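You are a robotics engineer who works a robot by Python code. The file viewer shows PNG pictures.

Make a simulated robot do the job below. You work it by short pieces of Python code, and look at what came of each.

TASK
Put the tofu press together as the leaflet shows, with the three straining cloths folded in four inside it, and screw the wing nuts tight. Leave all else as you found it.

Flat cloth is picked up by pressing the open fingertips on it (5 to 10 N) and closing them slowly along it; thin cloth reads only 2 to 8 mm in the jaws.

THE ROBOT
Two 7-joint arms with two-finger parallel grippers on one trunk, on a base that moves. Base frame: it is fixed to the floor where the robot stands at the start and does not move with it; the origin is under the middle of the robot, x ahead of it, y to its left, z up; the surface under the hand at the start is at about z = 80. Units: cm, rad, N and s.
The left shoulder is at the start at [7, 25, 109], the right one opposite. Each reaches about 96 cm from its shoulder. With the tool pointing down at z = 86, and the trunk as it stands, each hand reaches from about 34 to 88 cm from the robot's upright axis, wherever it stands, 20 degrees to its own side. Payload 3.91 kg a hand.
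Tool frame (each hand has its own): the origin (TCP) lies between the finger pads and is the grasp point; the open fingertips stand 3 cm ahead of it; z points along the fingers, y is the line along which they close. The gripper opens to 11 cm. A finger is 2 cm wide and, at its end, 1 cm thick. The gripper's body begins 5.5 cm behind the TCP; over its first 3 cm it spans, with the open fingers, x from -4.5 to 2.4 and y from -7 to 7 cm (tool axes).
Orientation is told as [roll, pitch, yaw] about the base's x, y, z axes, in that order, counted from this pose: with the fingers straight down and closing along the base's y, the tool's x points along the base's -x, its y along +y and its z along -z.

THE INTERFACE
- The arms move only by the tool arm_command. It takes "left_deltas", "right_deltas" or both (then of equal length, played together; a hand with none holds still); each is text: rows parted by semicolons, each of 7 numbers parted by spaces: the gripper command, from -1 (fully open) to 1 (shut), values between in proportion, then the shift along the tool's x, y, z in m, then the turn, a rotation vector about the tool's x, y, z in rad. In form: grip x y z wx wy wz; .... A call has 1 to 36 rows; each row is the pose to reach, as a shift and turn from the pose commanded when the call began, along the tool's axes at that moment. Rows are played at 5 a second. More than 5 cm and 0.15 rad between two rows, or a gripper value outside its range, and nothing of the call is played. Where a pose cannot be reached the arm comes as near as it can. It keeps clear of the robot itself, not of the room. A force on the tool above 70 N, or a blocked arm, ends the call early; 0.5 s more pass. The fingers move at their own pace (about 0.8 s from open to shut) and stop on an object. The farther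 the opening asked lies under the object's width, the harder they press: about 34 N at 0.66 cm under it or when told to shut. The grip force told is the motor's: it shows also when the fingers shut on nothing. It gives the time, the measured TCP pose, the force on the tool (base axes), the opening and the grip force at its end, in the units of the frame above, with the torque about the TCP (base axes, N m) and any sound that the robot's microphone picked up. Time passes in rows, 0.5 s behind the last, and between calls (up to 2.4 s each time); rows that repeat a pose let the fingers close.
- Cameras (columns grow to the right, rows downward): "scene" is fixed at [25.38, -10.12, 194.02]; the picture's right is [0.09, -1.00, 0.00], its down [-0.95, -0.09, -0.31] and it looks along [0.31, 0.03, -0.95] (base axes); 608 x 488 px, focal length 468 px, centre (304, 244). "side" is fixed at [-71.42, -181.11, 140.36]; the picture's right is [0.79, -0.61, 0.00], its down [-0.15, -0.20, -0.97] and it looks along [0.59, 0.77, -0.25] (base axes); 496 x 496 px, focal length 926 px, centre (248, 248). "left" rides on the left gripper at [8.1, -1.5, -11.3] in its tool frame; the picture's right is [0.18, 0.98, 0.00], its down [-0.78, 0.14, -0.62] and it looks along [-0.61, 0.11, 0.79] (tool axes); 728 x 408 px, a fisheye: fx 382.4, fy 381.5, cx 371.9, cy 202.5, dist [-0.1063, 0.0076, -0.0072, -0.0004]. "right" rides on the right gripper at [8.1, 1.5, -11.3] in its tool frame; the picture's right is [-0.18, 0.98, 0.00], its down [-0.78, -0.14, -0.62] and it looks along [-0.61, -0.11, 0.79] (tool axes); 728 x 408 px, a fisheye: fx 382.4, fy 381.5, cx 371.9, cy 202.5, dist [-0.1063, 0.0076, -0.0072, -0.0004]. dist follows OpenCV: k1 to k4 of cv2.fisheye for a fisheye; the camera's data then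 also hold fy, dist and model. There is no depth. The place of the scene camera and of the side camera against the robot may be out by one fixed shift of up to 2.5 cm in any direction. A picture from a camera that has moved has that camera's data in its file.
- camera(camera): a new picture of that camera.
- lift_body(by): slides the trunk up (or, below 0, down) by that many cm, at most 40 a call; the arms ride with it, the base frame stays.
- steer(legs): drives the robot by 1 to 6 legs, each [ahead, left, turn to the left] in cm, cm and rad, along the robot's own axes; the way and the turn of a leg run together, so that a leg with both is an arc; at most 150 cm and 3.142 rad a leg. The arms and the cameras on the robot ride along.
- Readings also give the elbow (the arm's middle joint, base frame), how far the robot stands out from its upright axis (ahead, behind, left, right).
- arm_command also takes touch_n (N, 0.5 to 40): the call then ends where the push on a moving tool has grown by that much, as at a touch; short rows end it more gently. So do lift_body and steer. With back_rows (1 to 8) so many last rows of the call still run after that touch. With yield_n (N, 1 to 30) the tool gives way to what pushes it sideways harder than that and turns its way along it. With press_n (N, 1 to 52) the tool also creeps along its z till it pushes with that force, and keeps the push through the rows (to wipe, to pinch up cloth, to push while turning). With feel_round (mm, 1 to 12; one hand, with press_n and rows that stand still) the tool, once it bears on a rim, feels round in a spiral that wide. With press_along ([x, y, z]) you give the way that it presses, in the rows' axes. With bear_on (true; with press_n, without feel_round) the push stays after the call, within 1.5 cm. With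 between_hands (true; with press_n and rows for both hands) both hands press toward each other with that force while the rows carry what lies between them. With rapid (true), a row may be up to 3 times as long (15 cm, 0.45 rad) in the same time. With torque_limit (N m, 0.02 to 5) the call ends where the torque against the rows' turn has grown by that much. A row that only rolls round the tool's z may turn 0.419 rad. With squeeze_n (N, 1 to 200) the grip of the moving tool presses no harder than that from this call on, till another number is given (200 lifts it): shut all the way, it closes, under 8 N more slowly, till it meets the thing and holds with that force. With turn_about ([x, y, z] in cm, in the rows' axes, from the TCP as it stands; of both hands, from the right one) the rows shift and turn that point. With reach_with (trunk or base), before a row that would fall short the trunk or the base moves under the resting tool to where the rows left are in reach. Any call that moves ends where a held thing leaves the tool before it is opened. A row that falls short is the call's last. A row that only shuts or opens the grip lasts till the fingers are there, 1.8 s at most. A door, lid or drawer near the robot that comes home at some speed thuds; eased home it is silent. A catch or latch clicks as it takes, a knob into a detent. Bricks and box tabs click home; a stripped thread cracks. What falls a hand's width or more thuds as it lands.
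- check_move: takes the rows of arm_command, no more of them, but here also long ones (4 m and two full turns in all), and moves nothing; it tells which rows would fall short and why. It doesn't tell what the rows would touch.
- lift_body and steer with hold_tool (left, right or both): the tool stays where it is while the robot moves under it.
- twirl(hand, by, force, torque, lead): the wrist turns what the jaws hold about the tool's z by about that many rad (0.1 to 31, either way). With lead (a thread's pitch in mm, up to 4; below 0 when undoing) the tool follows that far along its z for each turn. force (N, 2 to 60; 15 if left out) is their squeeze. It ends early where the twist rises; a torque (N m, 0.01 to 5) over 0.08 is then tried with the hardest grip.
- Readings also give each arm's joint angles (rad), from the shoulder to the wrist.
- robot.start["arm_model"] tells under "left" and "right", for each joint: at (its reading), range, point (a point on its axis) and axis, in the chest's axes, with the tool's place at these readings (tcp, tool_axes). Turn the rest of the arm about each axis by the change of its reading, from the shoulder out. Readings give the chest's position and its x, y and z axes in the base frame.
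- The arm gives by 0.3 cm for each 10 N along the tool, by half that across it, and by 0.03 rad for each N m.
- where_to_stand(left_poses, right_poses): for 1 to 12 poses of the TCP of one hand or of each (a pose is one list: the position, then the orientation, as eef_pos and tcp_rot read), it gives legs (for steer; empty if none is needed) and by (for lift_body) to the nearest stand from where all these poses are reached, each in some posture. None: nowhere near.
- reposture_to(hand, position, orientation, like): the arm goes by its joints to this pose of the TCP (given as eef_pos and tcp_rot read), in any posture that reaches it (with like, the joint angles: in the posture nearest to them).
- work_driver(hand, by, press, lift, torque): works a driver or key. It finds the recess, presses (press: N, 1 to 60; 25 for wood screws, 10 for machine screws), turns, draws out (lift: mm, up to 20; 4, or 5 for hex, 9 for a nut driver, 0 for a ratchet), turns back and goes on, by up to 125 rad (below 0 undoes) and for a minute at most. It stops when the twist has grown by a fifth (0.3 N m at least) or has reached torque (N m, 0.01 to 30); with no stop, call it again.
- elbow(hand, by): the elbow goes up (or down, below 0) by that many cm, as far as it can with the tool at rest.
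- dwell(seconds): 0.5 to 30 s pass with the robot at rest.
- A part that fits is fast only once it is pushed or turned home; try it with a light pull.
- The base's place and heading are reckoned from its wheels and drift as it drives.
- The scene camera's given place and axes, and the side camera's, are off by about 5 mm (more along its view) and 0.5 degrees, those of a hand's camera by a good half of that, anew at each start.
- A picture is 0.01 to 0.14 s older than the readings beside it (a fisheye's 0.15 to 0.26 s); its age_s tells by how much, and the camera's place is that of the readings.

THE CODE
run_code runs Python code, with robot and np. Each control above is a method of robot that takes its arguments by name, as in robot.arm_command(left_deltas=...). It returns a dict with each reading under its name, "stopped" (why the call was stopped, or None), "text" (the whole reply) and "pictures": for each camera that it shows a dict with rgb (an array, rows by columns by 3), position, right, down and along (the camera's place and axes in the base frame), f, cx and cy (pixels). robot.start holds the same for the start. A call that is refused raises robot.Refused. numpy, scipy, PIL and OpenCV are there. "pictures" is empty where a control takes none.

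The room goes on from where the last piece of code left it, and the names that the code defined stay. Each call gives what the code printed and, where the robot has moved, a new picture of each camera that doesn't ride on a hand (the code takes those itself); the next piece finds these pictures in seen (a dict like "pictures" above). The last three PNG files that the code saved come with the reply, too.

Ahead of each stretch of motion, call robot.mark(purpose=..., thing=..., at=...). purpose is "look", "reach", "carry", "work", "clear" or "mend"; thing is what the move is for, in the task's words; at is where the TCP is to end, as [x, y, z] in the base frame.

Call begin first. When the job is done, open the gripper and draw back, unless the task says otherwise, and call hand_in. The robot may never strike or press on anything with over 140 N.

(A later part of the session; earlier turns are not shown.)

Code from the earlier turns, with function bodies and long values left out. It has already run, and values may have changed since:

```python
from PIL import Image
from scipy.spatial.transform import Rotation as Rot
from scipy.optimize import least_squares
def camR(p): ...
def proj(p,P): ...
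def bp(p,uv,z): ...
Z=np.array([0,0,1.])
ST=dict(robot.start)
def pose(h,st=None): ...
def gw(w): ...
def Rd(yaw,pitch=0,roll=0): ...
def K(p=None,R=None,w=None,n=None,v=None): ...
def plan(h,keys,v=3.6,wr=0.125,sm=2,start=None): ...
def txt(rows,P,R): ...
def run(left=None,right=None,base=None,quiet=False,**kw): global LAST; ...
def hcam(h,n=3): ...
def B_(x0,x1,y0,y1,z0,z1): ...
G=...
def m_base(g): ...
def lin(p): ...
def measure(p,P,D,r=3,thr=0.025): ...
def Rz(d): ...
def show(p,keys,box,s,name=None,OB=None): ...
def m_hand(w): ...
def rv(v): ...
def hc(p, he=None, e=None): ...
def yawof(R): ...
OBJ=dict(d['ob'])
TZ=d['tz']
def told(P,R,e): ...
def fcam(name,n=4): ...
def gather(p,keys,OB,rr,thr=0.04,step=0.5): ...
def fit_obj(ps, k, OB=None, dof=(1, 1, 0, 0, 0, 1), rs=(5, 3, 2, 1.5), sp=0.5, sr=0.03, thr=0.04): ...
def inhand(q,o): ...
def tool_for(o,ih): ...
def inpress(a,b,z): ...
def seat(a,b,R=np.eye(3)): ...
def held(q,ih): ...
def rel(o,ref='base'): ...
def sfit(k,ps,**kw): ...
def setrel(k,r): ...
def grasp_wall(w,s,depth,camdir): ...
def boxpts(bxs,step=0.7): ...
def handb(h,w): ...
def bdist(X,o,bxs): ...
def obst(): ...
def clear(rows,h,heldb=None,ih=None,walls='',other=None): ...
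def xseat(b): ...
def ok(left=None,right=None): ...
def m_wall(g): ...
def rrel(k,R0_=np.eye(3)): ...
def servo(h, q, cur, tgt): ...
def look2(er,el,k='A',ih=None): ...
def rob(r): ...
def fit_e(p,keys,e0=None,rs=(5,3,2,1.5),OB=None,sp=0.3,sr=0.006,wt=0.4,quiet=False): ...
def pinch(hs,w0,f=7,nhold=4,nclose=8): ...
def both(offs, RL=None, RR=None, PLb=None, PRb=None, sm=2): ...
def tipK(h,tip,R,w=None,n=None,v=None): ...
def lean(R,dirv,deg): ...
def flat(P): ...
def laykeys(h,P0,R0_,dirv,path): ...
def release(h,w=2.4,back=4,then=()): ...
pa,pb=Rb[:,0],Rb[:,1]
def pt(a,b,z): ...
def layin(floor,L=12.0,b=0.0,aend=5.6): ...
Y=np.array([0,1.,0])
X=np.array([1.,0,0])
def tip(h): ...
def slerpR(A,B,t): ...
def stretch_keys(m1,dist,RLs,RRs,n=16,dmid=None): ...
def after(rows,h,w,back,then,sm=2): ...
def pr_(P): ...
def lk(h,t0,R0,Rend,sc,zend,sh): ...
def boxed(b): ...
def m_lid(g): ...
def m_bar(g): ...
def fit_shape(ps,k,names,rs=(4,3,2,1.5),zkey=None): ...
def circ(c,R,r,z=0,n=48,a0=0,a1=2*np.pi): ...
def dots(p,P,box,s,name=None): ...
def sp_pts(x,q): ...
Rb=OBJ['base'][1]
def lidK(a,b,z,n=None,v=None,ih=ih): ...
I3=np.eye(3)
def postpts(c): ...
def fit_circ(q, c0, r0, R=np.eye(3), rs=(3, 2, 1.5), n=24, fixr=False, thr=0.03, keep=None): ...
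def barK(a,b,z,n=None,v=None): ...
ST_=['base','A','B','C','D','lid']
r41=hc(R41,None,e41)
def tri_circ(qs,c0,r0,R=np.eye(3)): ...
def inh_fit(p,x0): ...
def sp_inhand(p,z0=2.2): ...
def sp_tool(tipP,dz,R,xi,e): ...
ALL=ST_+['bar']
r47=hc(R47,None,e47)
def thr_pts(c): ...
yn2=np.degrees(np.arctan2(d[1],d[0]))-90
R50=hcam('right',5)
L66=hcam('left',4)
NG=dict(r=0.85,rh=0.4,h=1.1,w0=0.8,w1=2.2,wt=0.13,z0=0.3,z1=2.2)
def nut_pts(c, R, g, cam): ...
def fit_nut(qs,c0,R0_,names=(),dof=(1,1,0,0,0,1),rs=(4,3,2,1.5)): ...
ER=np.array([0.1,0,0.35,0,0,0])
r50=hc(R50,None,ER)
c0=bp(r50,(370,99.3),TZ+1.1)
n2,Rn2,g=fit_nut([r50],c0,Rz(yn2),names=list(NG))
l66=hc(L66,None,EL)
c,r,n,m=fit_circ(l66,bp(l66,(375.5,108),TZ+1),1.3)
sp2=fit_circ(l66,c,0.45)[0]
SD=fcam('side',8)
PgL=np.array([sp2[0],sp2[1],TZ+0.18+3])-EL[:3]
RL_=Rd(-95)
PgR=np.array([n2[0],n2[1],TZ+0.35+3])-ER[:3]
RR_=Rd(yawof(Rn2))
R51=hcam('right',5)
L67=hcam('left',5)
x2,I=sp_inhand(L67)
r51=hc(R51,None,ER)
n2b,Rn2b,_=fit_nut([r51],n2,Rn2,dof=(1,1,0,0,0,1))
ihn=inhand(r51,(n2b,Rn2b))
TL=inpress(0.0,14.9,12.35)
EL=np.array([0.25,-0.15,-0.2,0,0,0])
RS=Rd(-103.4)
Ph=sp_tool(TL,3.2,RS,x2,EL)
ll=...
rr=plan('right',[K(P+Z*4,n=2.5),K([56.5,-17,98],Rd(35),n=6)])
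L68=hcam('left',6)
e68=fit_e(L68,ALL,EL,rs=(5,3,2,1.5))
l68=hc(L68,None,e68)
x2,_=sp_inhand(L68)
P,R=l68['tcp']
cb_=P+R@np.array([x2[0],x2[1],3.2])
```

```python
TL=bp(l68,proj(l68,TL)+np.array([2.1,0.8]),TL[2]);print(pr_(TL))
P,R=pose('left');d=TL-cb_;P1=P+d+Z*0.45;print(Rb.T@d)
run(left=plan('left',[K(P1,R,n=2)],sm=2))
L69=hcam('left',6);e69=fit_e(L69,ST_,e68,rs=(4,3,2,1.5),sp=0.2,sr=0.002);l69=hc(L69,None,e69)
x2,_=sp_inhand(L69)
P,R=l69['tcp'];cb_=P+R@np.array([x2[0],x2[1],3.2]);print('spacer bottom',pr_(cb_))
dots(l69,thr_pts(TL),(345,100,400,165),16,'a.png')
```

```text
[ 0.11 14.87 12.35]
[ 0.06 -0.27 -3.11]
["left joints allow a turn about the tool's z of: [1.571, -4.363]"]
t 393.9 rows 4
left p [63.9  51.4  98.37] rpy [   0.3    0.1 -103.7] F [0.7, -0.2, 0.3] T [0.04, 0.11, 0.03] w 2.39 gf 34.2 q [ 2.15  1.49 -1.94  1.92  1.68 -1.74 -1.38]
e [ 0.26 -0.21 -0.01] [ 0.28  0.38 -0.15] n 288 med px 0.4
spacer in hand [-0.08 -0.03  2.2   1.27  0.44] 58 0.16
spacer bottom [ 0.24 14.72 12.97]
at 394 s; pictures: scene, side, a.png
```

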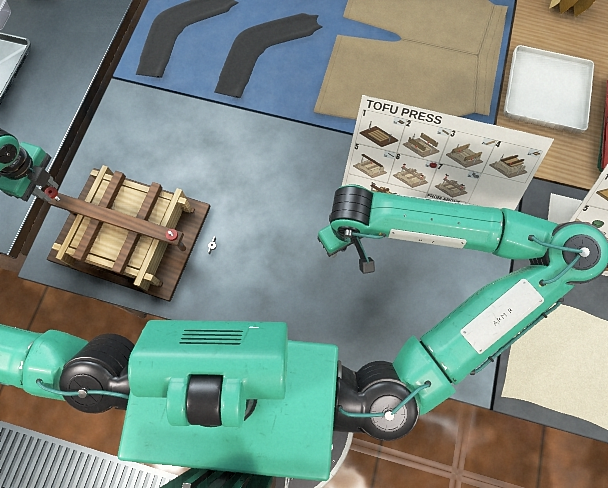

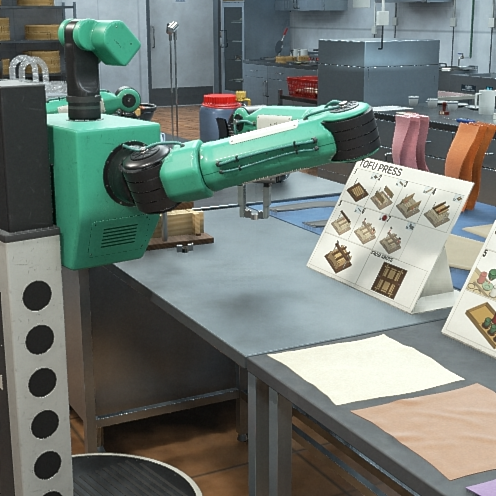

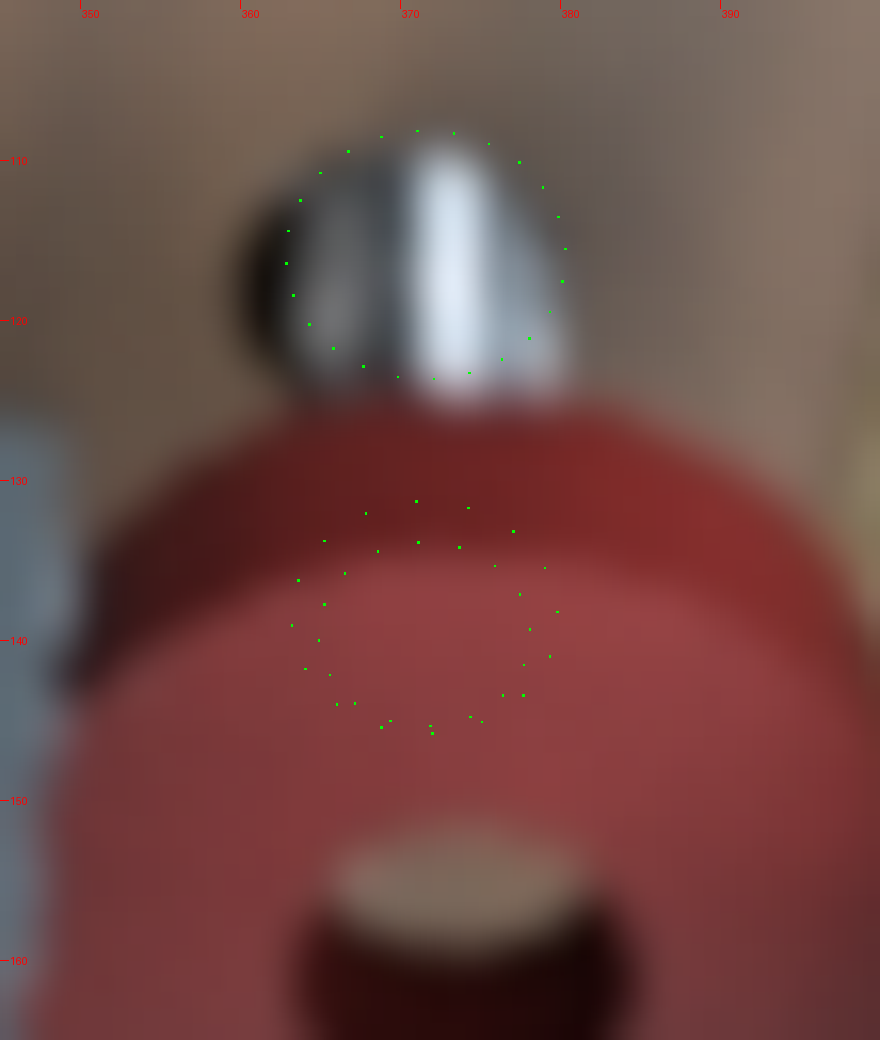

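```python
P,R=pose('left');P1=P-pa*0.13+pb*0.13
ll=[(P1-Z*d,R,1.0) for d in (0.1,0.3,0.45,0.6,0.75,0.95,1.25,1.65,2.05,2.45,2.8,3.05,3.25,3.45,3.65,3.8)]
robot.mark(purpose='carry',thing='red spacer',at=[float(v) for v in P1-Z*3.2])
run(left=ll,touch_n=6)
print(Rb.T@(pose('left')[0]-P),Rb.T@np.array(ST['left_force']),Rb.T@np.array(ST['left_torque']))
L70=hcam('left',5);e70=fit_e(L70,ST_,e69,rs=(4,3,2,1.5),sp=0.2,sr=0.002);l70=hc(L70,None,e70)
x2,_=sp_inhand(L70)
P,R=l70['tcp'];cb_=P+R@np.array([x2[0],x2[1],3.2]);print('spacer bottom',pr_(cb_))
dots(l70,thr_pts(TL),(320,100,420,200),9,'a.png')
```

```text
STOPPED: stopped in row 14 (left hand): the force on the tool changed by as much as was asked; the commanded pose now lies on the row's line, as far along as the tool got
["left joints allow a turn about the tool's z of: [1.571, -4.363]", "stopped in row 14 (left hand): the force on the tool changed by as much as was asked; the commanded pose now lies on the row's line, as far along as the tool got"]
t 397.1 rows 16
left p [63.79 51.51 95.5 ] rpy [   0.4    0.1 -103.7] F [0.6, 0.1, 1.3] T [0.04, 0.03, 0.02] w 2.39 gf 33.7 q [ 2.09  1.51 -1.95  1.94  1.64 -1.68 -1.38]
[-0.13  0.08 -2.87] [0.56 0.24 1.3 ] [0.03 0.04 0.02]
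e [ 0.23 -0.17 -0.2 ] [ 0.29  0.37 -0.19] n 248 med px 0.36
spacer in hand [-0.08 -0.05  2.2   1.24  0.44] 44 0.27
spacer bottom [ 0.07 14.83  9.91]
at 397 s; pictures: scene, side, a.png
```

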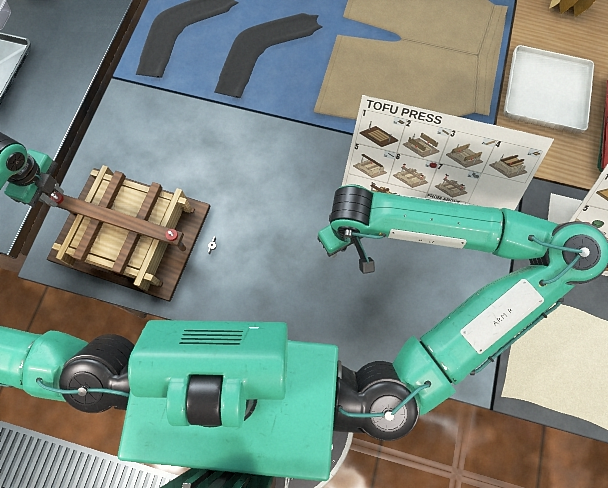

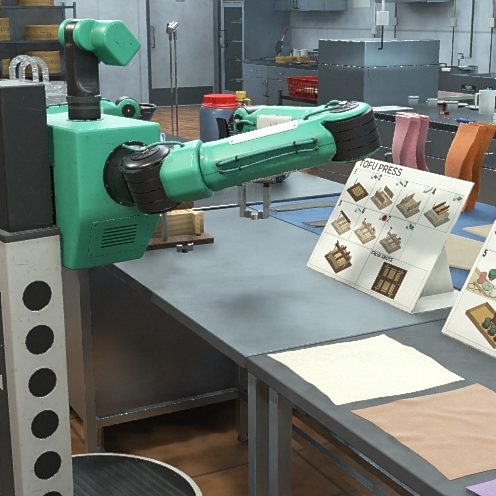

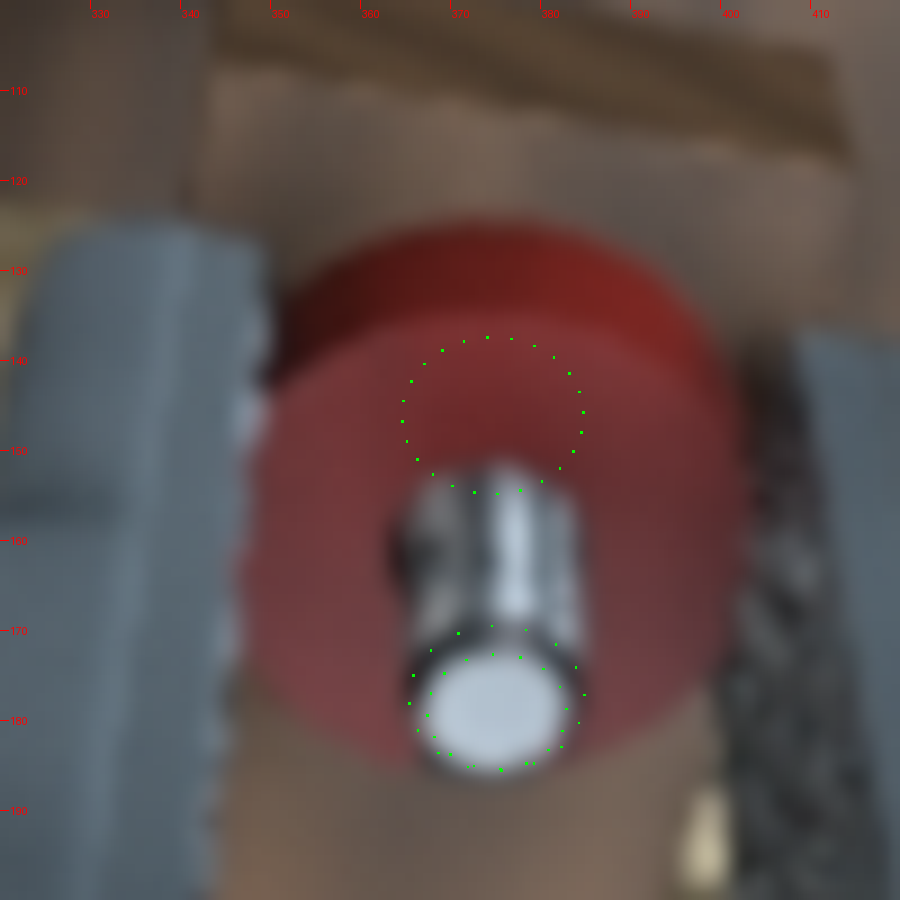

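```python
c0=np.array([58.8,15.45,TZ]);n1,Rn1,_=fit_nut([r47,r41],c0,Rz(-100),rs=(5,4,3,2,1.5));print(pr_(n1))
RN1=Rd(yawof(Rn1));EL=np.array([0.25,-0.1,-0.2,0,0,0])
P,R=pose('left');Pn=np.array([n1[0],n1[1],TZ+0.55+3])-EL[:3]
ll=[(P,R,gw(4.2))]*2+plan('left',[K(P+Z*4.5,n=2),K([62,38,102],RN1,5.4,n=4),K(Pn+Z*17+Y*2,RN1,6.0,n=6),K(Pn+Z*13,RN1,6.0,n=2),K(Pn+Z*5.5,RN1,6.0,n=3)],start=(P,R,gw(4.2)))
def handb2(h,w):
    s=-1 if h=='left' else 1
    return m_hand(w)[0][1:]+[B_(-4.5,2.4,-7,7,-8.5,-5.5),B_(-4.5,3,-7,7,-13,-8.5),B_(-5,5,-5,5,-24,-13),B_(6.9,10.7,s*1.5-1.6,s*1.5+1.6,-15,-10.3)]
def near(P,R,h,w):
    Xp=boxpts(handb2(h,w),0.3)@R.T+P
    return {k:round(float(bdist(Xp,*v)),1) for k,v in dict(posts=obst()['posts'],bar=(OBJ['bar'],m_bar(G)[0]),spacer=(OBJ['base'],[B_(-1.3,1.3,-16.2,-13.6,9.7,10.9)]),base=(OBJ['base'],m_base(G)[0][:1])).items()}
print(near(Pn+EL[:3],RN1,'left',6.0));print([near(r[0]+EL[:3],r[1],'left',6.0) for r in ll[8::3]])
clear(ll,'left',walls='ABCD',other=[(*pose('right'),0.2)]);assert ok(ll)
robot.mark(purpose='reach',thing='wing nut',at=[float(v) for v in Pn])
run(left=ll)
L71=hcam('left',6);R52=hcam('right',4);SD=fcam('side',6)
Image.fromarray(np.asarray(L71['rgb']).astype(np.uint8)).resize((1456,816),Image.BICUBIC).save('a.png')
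Image.fromarray(np.asarray(R52['rgb']).astype(np.uint8)).resize((1456,816),Image.BICUBIC).save('b.png')
```

```text
nut [58.74 15.42 80.28] -102.5 {} [95, 86] 0.59
[  3.28 -21.27  -1.91]
{'posts': 0.0, 'bar': 1.6, 'spacer': 1.0, 'base': 3.5}
[{'posts': 12.7, 'bar': 6.7, 'spacer': 15.0, 'base': 16.4}, {'posts': 5.7, 'bar': 6.4, 'spacer': 6.3, 'base': 16.1}, {'posts': 3.6, 'bar': 5.5, 'spacer': 4.5, 'base': 15.2}, {'posts': 4.8, 'bar': 3.6, 'spacer': 4.1, 'base': 9.8}, {'posts': 3.7, 'bar': 3.6, 'spacer': 3.2, 'base': 5.4}]
{'hand-posts': (1.6, 3)}
["left joints allow a turn about the tool's z of: [2.618, -3.316]"]
t 402.6 rows 21
left p [58.5  15.63 89.52] rpy [  -0.2   -0.2 -102.1] F [0.9, -0.2, 0.4] T [0.04, 0.14, 0.02] w 5.83 gf 0.1 q [ 1.92  0.76 -1.96  2.32  1.67 -1.29 -0.28]
at 403 s; pictures: scene, side, a.png, b.png
```

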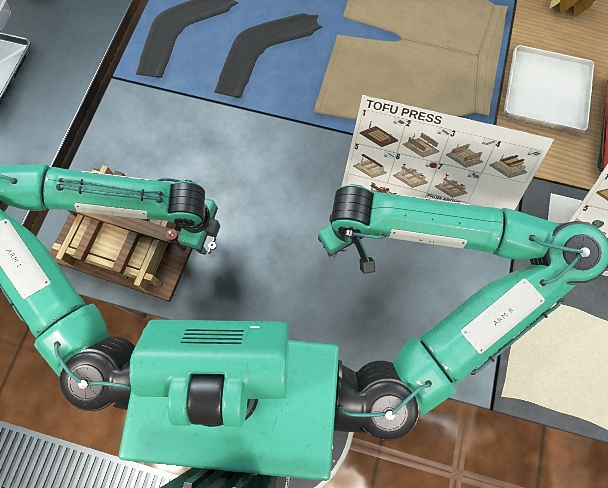

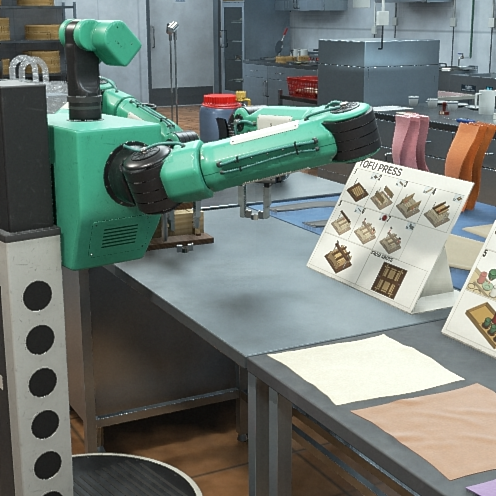

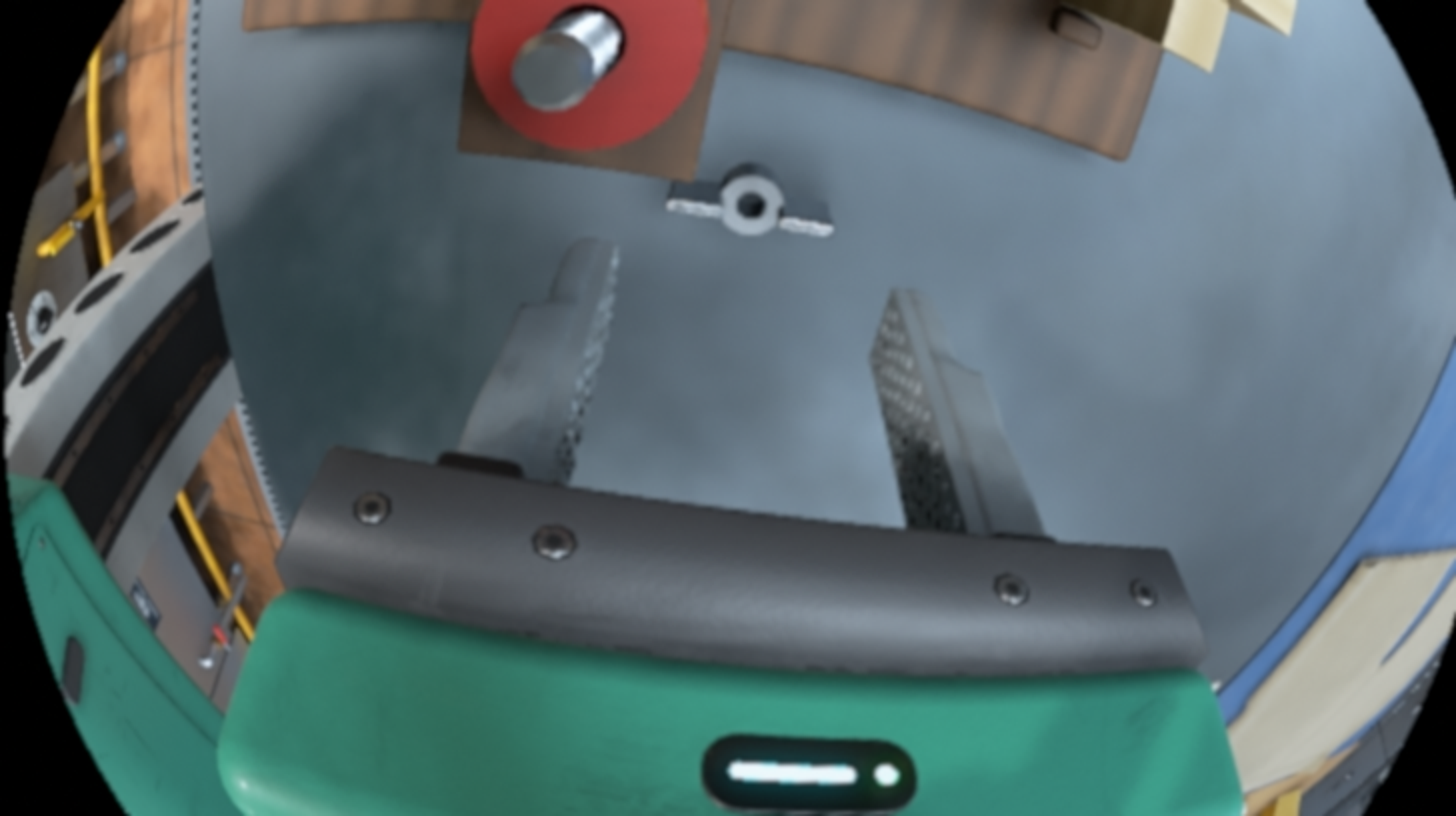

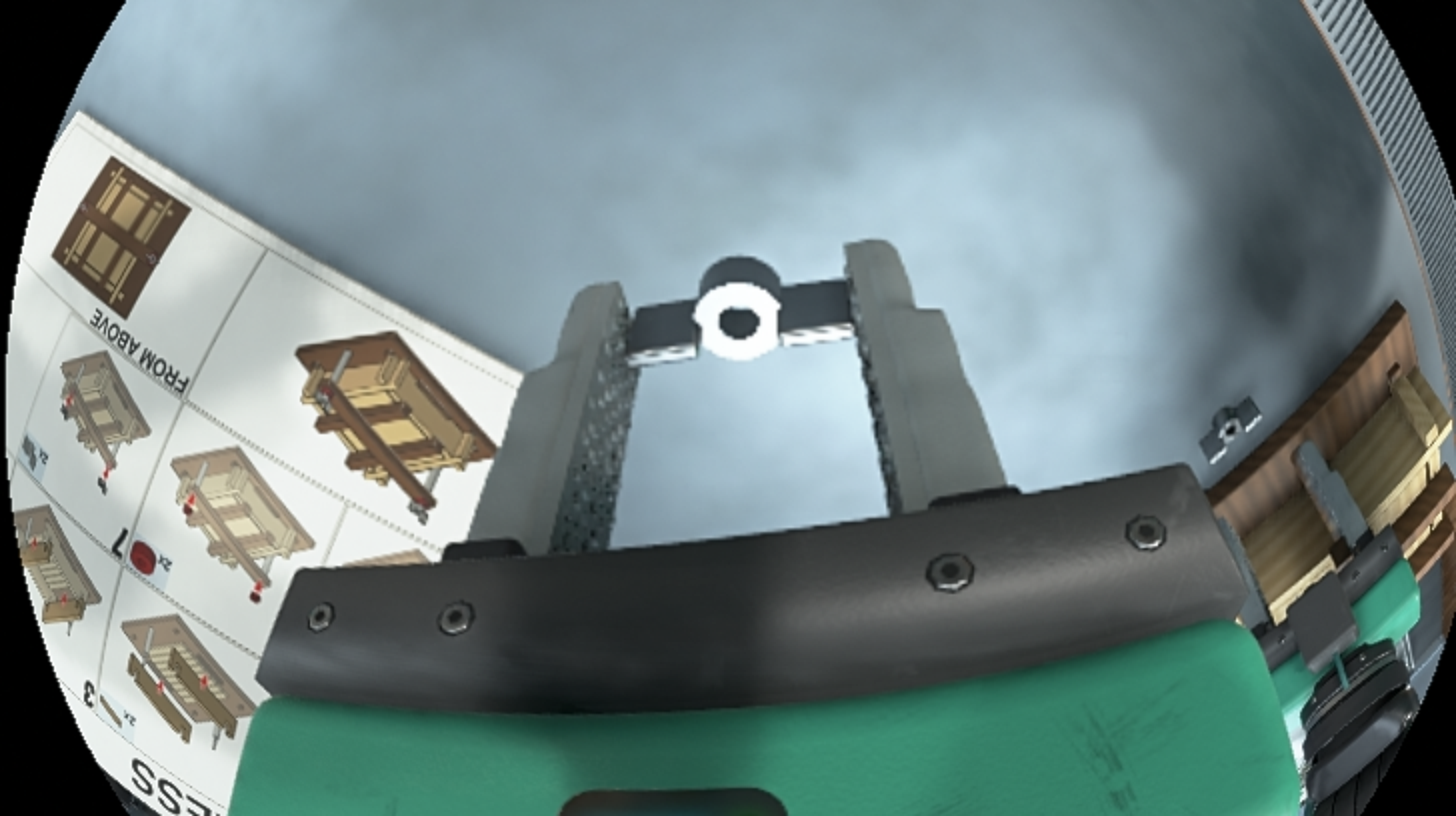

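```python
l71=hc(L71,None,EL);c0=bp(l71,(375.5,102.3),TZ+1.2);c0[2]=TZ
n1,Rn1,_=fit_nut([l71],c0,Rn1);dots(l71,nut_pts(n1,Rn1,NG,l71['position'])[0],(320,70,430,130),10,'a.png')
RN1=Rd(yawof(Rn1));Pn=np.array([n1[0],n1[1],TZ+0.55+3])-EL[:3]
tp=bp(l71,(275,34),94.55);print('tip in the camera frame at the end',camR(l71)@(tp-(l71['position']+Pn-pose('left')[0])))
ll=plan('left',[K(Pn+Z*2,RN1,5.8,n=2.5),K(Pn,RN1,5.8,n=3)],sm=1)
robot.mark(purpose='reach',thing='wing nut',at=[float(v) for v in Pn])
o=run(left=ll,touch_n=5)
if not o['stopped']:
    run(left=[(Pn,RN1,1.0)]*2)
L72=hcam('left',5);l72=hc(L72,None,EL);n1b,Rn1b,_=fit_nut([l72],n1,Rn1);ihn1=inhand(l72,(n1b,Rn1b));print(ihn1)
dots(l72,nut_pts(n1b,Rn1b,NG,l72['position'])[0],(280,90,460,210),7,'b.png')
```

```text
nut [58.77 15.73 80.28] -103.0 {} [69] 0.24
tip in the camera frame at the end [-1.68  0.69  1.49]
["left joints allow a turn about the tool's z of: [2.618, -3.142]"]
t 405.2 rows 7
left p [58.51 15.77 84.07] rpy [   0.1    0.  -103.1] F [0.4, 0.1, 0.1] T [0.0, 0.07, 0.01] w 5.83 gf 0.0 q [ 1.82  0.74 -2.04  2.31  1.51 -1.23 -0.26]
["left joints allow a turn about the tool's z of: [2.618, -3.142]"]
t 406.2 rows 2
left p [58.47 15.8  84.07] rpy [   0.    -0.1 -103.1] F [0.4, 0.0, -0.1] T [0.02, 0.07, 0.01] w 4.48 gf 34.2 q [ 1.82  0.74 -2.04  2.31  1.51 -1.23 -0.26]
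nut [58.67 15.5  80.28] -100.4 {} [66] 0.45
(array([-0.2 , -0.  ,  3.59]), array([[-1.  ,  0.05, -0.  ],
       [ 0.05,  1.  , -0.  ],
       [ 0.  , -0.  , -1.  ]]))
at 406 s; pictures: scene, side, a.png, b.png
```

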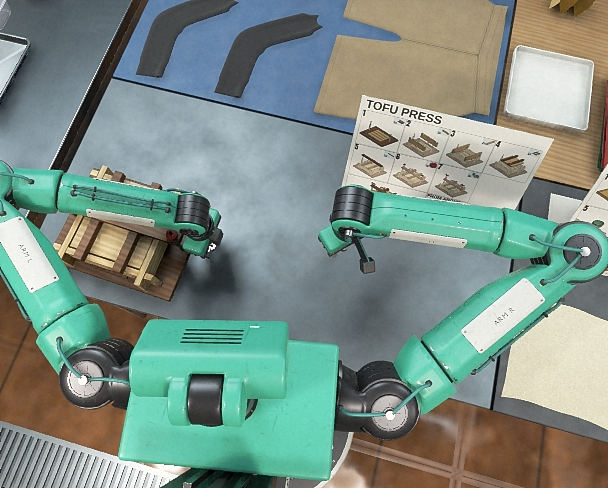

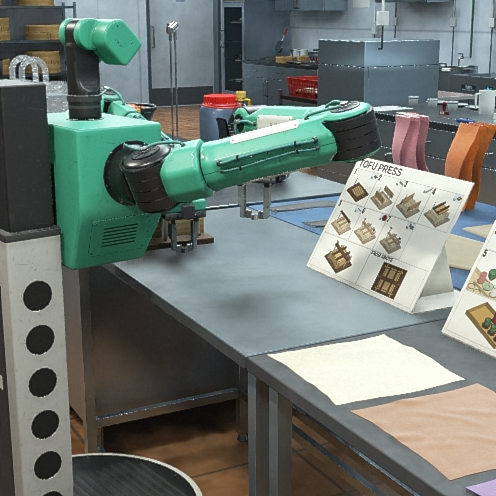

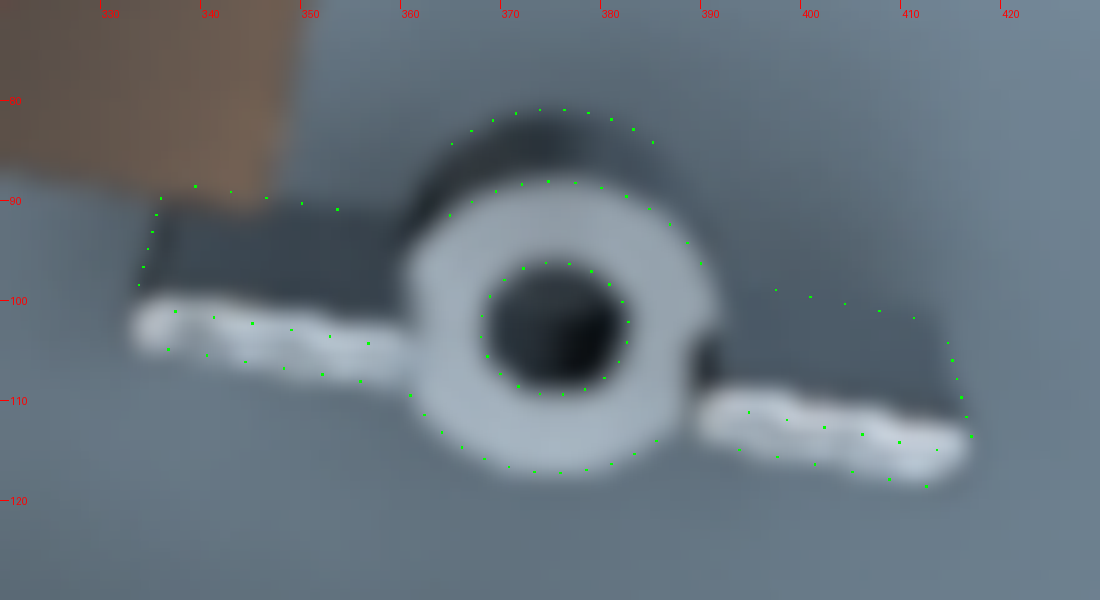

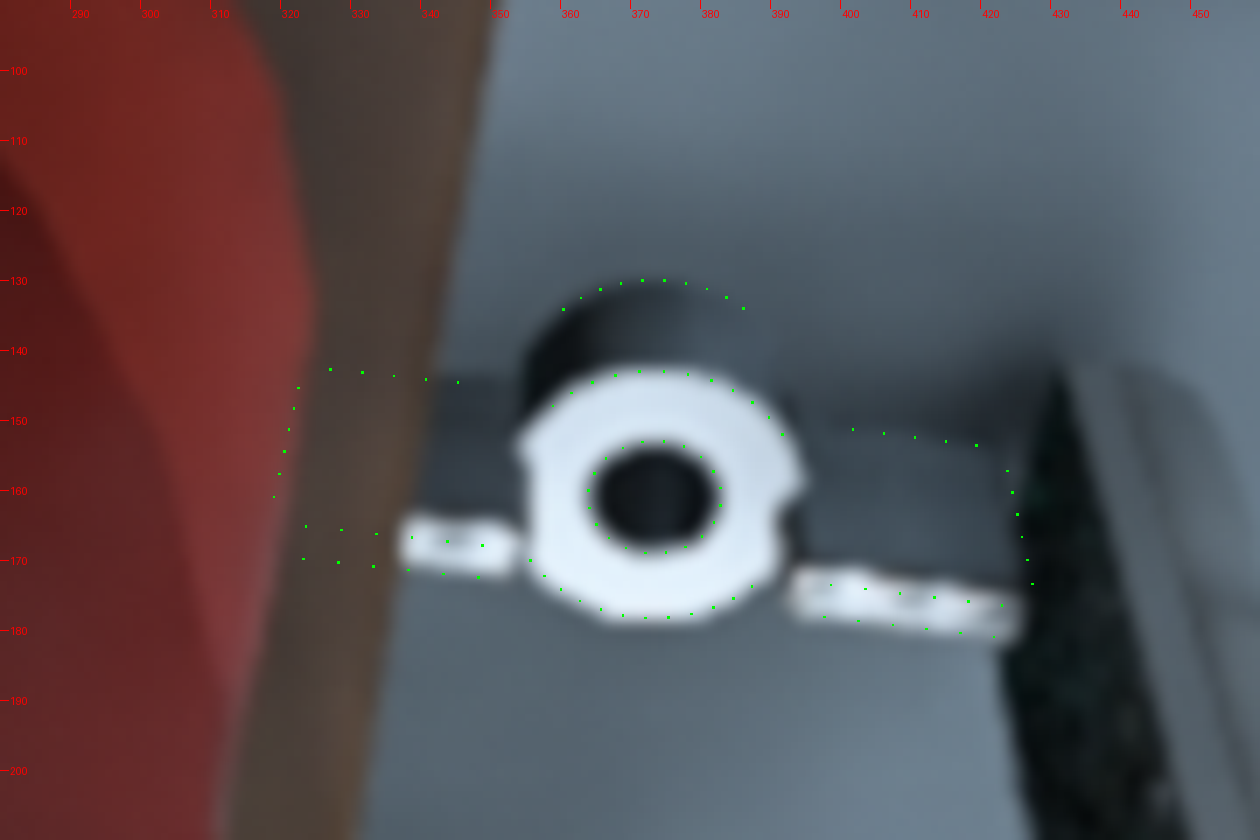

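```python
TR=inpress(0.07,-14.84,12.35);TL=inpress(0.10,14.87,12.35)
def chk_rows(left=None,right=None):
    D={h:list(r) for h,r in(('left',left),('right',right)) if r}
    return robot.check_move(**{h+'_deltas':txt(D[h],*pose(h)) for h in D})['text']
PL=TL+Z*3.8;PR_=TR+Z*2.95
for y0 in (130,60):
    ll=[(pose('left')[0]+Z*17,pose('left')[1],1.),(PL+Z*3,Rd(-30),1.),(PL+Z*3,Rd(y0/2),1.),(PL,Rd(y0),1.)]+[(PL,Rd(y),1.) for y in range(y0-20,-200,-20)]
    print('left',y0,chk_rows(left=ll))
for y0 in (85,):
    ll=[(pose('left')[0]+Z*17,pose('left')[1],1.),(PL+Z*3,Rd(-30),1.)]
    rr=[(*pose('right'),1.)]*2+[(PR_+Z*3,Rd(60),1.),(PR_,Rd(y0),1.)]+[(PR_,Rd(y),1.) for y in range(y0-20,-260,-20)]
    ll+=[ll[-1]]*(len(rr)-2)
    print('right',y0,list(range(y0-20,-260,-20)),chk_rows(left=ll,right=rr))
```

```text
left 130 left hand would fall short: row 4, 5, 6, 7 (row 4: joint 7 at its end (1 is at the shoulder); short by 0.3 cm and 0.576 rad; another posture of the arm reaches the last pose; with reach_with the robot looks for a place from which the rows are in reach)
left 60 every row is in reach
right 85 [65, 45, 25, 5, -15, -35, -55, -75, -95, -115, -135, -155, -175, -195, -215, -235, -255] right hand would fall short: row 16, 17, 18, 19, 20, 21 (row 16: joint 7 at its end (1 is at the shoulder); short by 0.1 cm and 1.92 rad; the last pose is in reach with the trunk moved by -20.0 cm; with reach_with the robot looks for a place from which the rows are in reach)
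at 406 s; pictures: scene, side
```

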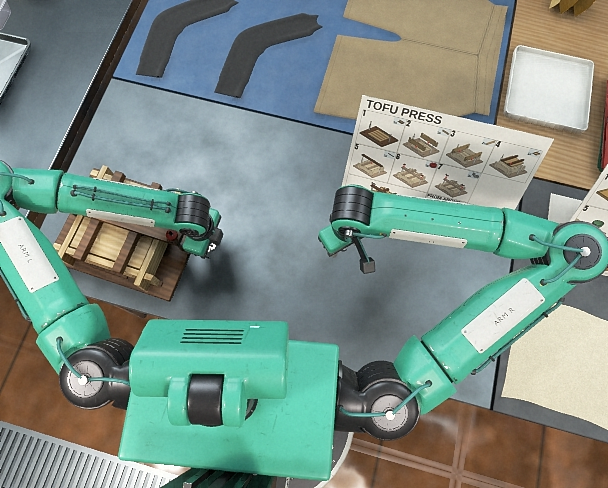

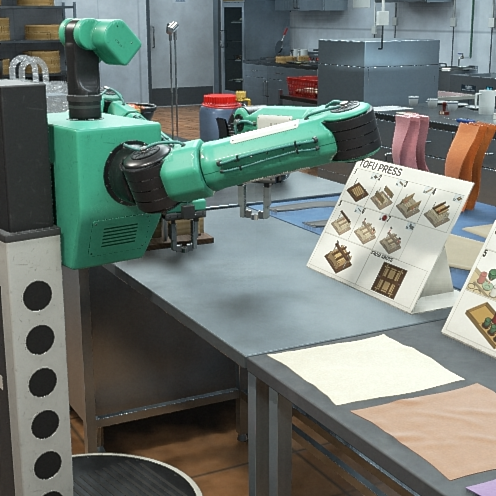

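```python
EL=np.array([0.23,-0.17,-0.15,0,0,0]);ER=np.array([-0.08,0.0,0.34,0,0,0])
RLn=Rd(55);RRn=Rd(78)
PL=TL+Z*0.9-RLn@ihn1[0]-EL[:3];PR_=TR+Z*0.9-RRn@ihn[0]-ER[:3];print(PL,PR_)
P,R=pose('left')
ll=plan('left',[K(P+Z*5.5,n=2.6),K(P+Z*13,n=2.4),K(P+Z*18+Y*2,Rd(-97),n=2),K([62,38,103.5],Rd(-25),n=10),K(PL+Z*3,Rd(48),n=10.2),K(PL,RLn,n=2.2)],sm=2)
rr=plan('right',[K(n=13),K([56,5,101.5],Rd(58),n=7),K(PR_+Z*3,Rd(75),n=6.5),K(PR_,RRn,n=2.2)],sm=2)
print(len(ll),len(rr),[near(r[0]+EL[:3],r[1],'left',4.5) for r in ll[0:12:2]])
clear(ll,'left',walls='ABCD',other=rr)
assert ok(ll,rr)
robot.mark(purpose='carry',thing='wing nuts',at=[float(v) for v in PL])
run(left=ll,right=rr)
L73=hcam('left',6);R53=hcam('right',6)
Image.fromarray(np.asarray(L73['rgb']).astype(np.uint8)).resize((1456,816),Image.BICUBIC).save('a.png')
Image.fromarray(np.asarray(R53['rgb']).astype(np.uint8)).resize((1456,816),Image.BICUBIC).save('b.png')
```

```text
[63.65 51.33 99.18] [57.2  22.45 98.38]
32 31 [{'posts': 0.2, 'bar': 1.7, 'spacer': 1.7, 'base': 3.4}, {'posts': 3.5, 'bar': 2.6, 'spacer': 2.5, 'base': 4.5}, {'posts': 4.5, 'bar': 3.4, 'spacer': 3.9, 'base': 9.0}, {'posts': 4.4, 'bar': 4.9, 'spacer': 4.4, 'base': 14.1}, {'posts': 4.6, 'bar': 7.1, 'spacer': 6.0, 'base': 16.8}, {'posts': 4.6, 'bar': 7.4, 'spacer': 6.2, 'base': 17.1}]
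{'hand-posts': (0.0, 0), 'hand-table': (1.4, 0)}
["left joints allow a turn about the tool's z of: [4.363, -1.571]", "right joints allow a turn about the tool's z of: [3.491, -0.175]"]
t 413.6 rows 32
left p [63.78 51.29 99.22] rpy [-0.1 -0.1 54.7] F [0.4, -0.3, 0.0] T [0.05, 0.07, 0.02] w 4.48 gf 33.4 q [ 2.25  1.48 -2.02  1.92  1.7  -1.75  1.4 ]
right p [57.2  22.53 98.43] rpy [ 0.   0.  77.9] F [0.8, 0.2, 0.4] T [-0.03, 0.12, 0.0] w 4.48 gf 33.7 q [ 1.86 -0.22 -1.59  1.55 -1.29  1.5  -2.74]
at 414 s; pictures: scene, side, a.png, b.png
```

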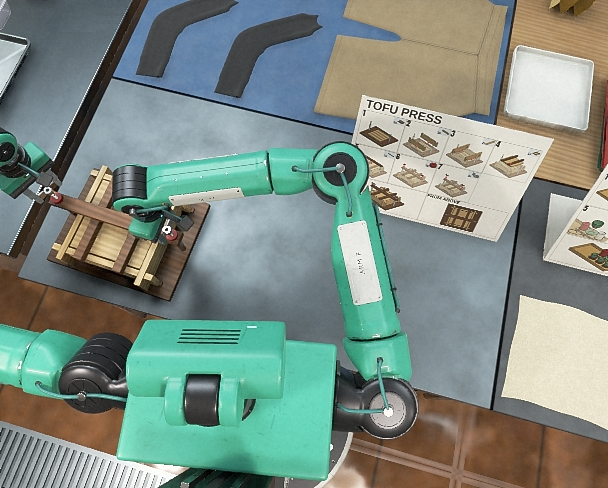

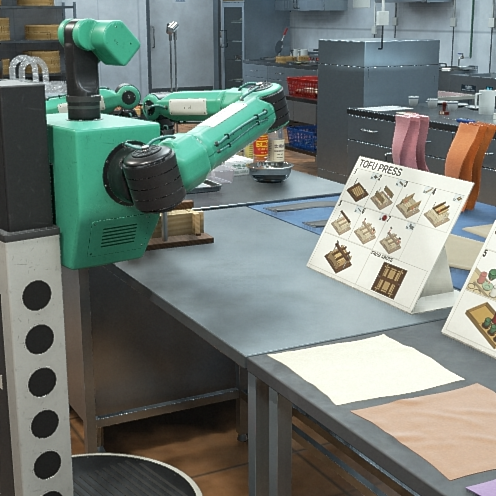

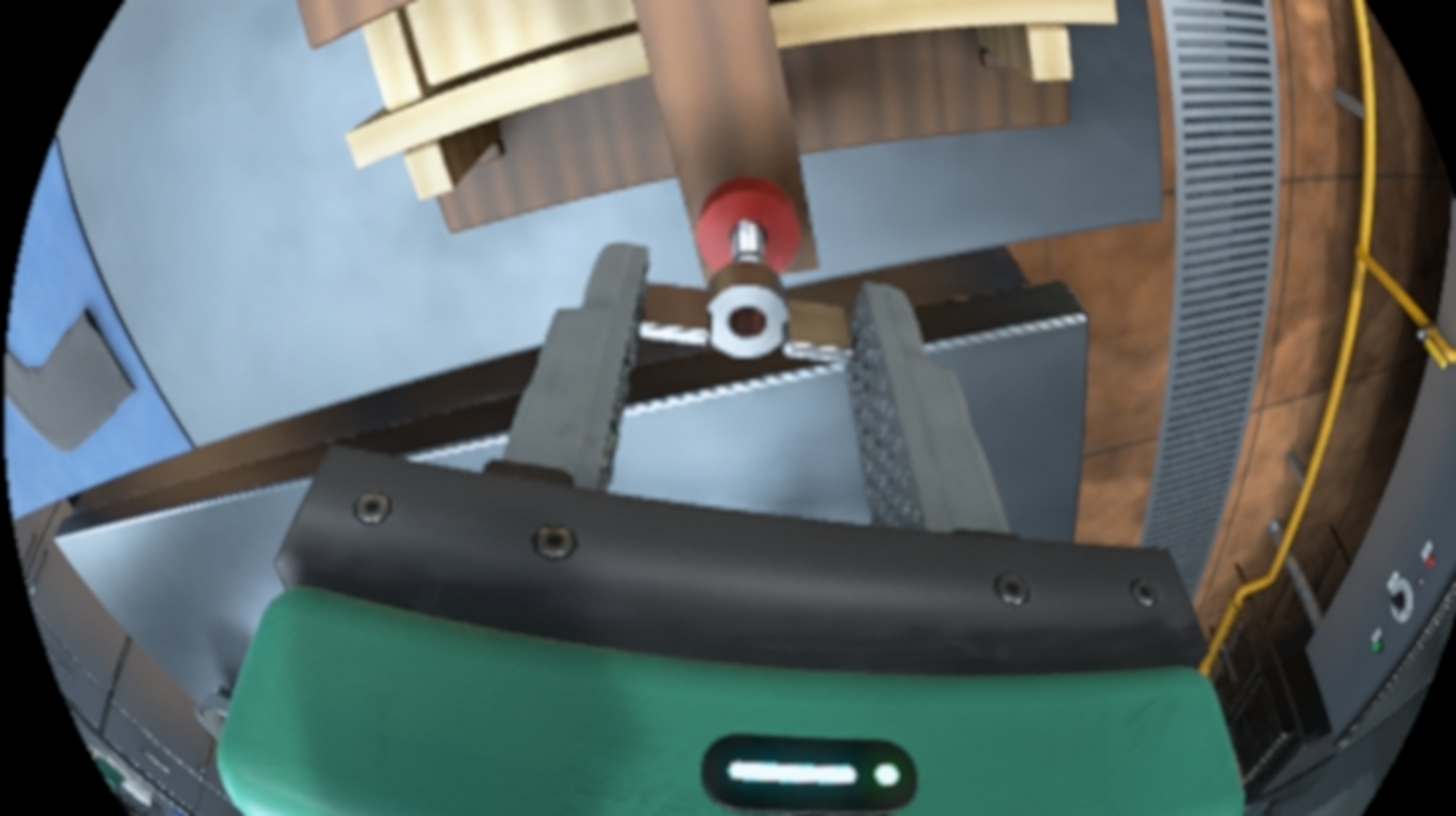

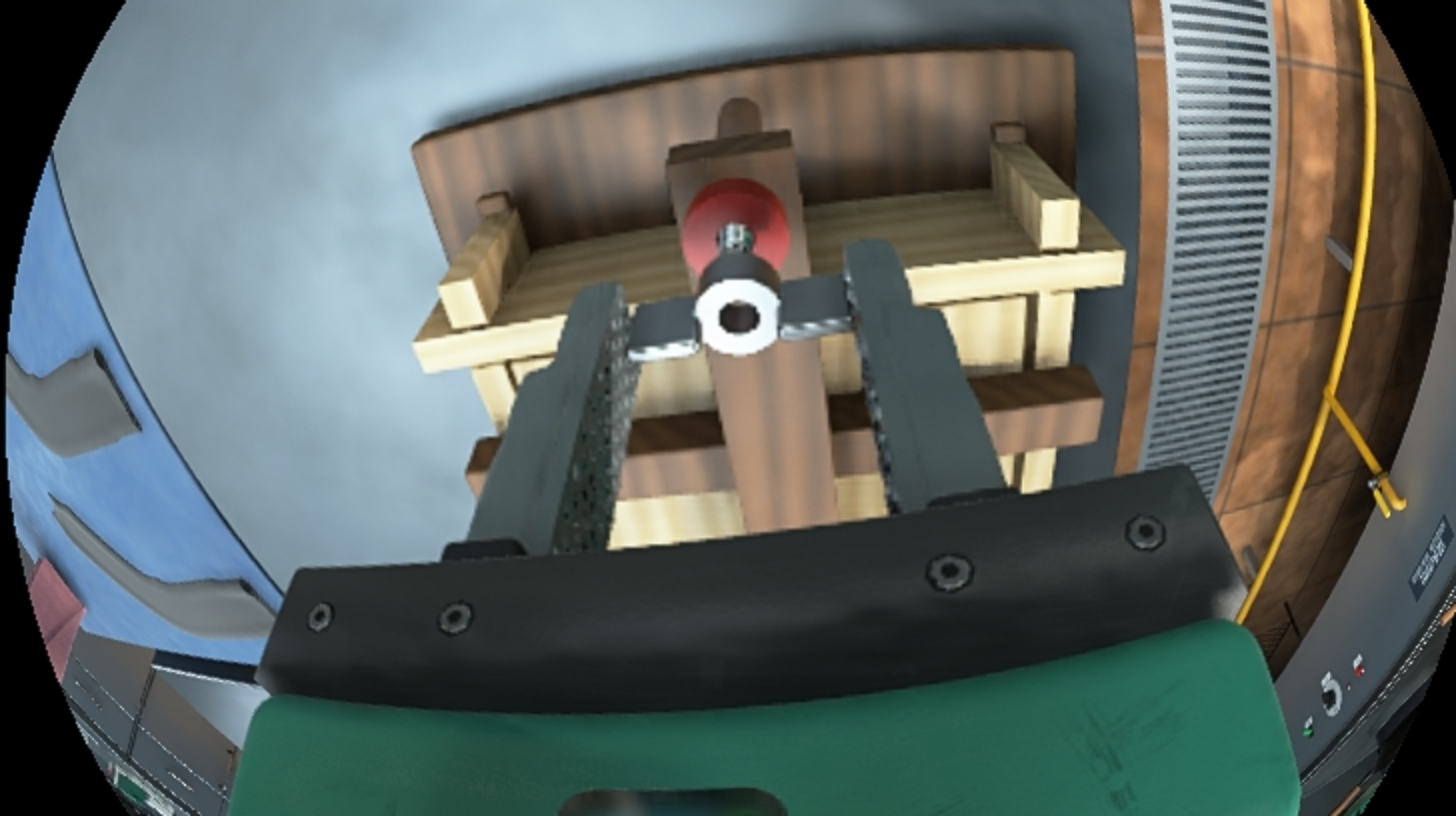

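```python
def nut_inh(p,e,ih0_,dof=(1,1,1,0,1,1)):
    q=hc(p,None,e);o=held(q,ih0_);c,R,_=fit_nut([q],o[0],o[1],dof=dof,rs=(4,3,2,1.5));ih=inhand(q,(c,R))
    print('   in hand',ih[0],np.degrees(Rot.from_matrix(ih[1]@np.diag([-1,1,-1])).as_rotvec()),'in press',pr_(c));return q,c,R,ih
e73=fit_e(L73,ALL,EL,rs=(5,3,2,1.5));e53=fit_e(R53,ALL,ER,rs=(5,3,2,1.5))
for p,e,ih0_ in((R51,ER,ihn),(R52,ER,ihn),(L72,EL,ihn1)): nut_inh(p,e,ih0_)
r53,cR,RR2,ihR=nut_inh(R53,e53,ihn);l73,cL,RL2,ihL=nut_inh(L73,e73,ihn1)
def thr2(c): return np.vstack([circ(c,I3,0.3,0,16)[0],circ(c,I3,0.4,-1.5,24)[0],circ(c,I3,1.3,-1.5,32)[0]])
dots(r53,np.vstack([thr2(TR),nut_pts(cR,RR2,NG,r53['position'])[0]]),(305,80,435,190),9,'a.png')
dots(l73,np.vstack([thr2(TL),nut_pts(cL,RL2,NG,l73['position'])[0]]),(310,80,440,190),9,'b.png')
```

```text
e [ 0.19 -0.14 -0.21] [ 0.81  0.1  -0.1 ] n 233 med px 0.38
e [-0.05 -0.04  0.32] [0.11 0.17 0.11] n 368 med px 0.35
nut [ 57.67 -21.03  80.29] 25.4 {} [81] 0.29
   in hand [0.04 0.01 3.26] [-0.28 -0.67  1.45] in press [ 10.67 -56.98  -1.89]
nut [ 56.44 -17.08  95.08] 33.7 {} [94] 0.37
   in hand [0.   0.   3.32] [-0.26 -2.13  1.34] in press [  8.55 -53.43  12.89]
nut [58.64 15.35 80.29] -101.3 {} [71] 0.41
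   in hand [-0.28  0.    3.63] [-0.07 -2.78 -1.73] in press [  3.19 -21.36  -1.9 ]
nut [57.15 22.49 95.29] 77.3 {} [84] 0.23
   in hand [ 0.   -0.01  3.47] [-0.28 -0.75  0.7 ] in press [  0.1  -14.76  13.1 ]
nut [64.08 51.26 95.66] 56.0 {} [80] 0.3
   in hand [-0.11 -0.05  3.35] [-0.02 -0.75 -1.4 ] in press [ 0.19 14.83 13.48]
at 414 s; pictures: a.png, b.png
```

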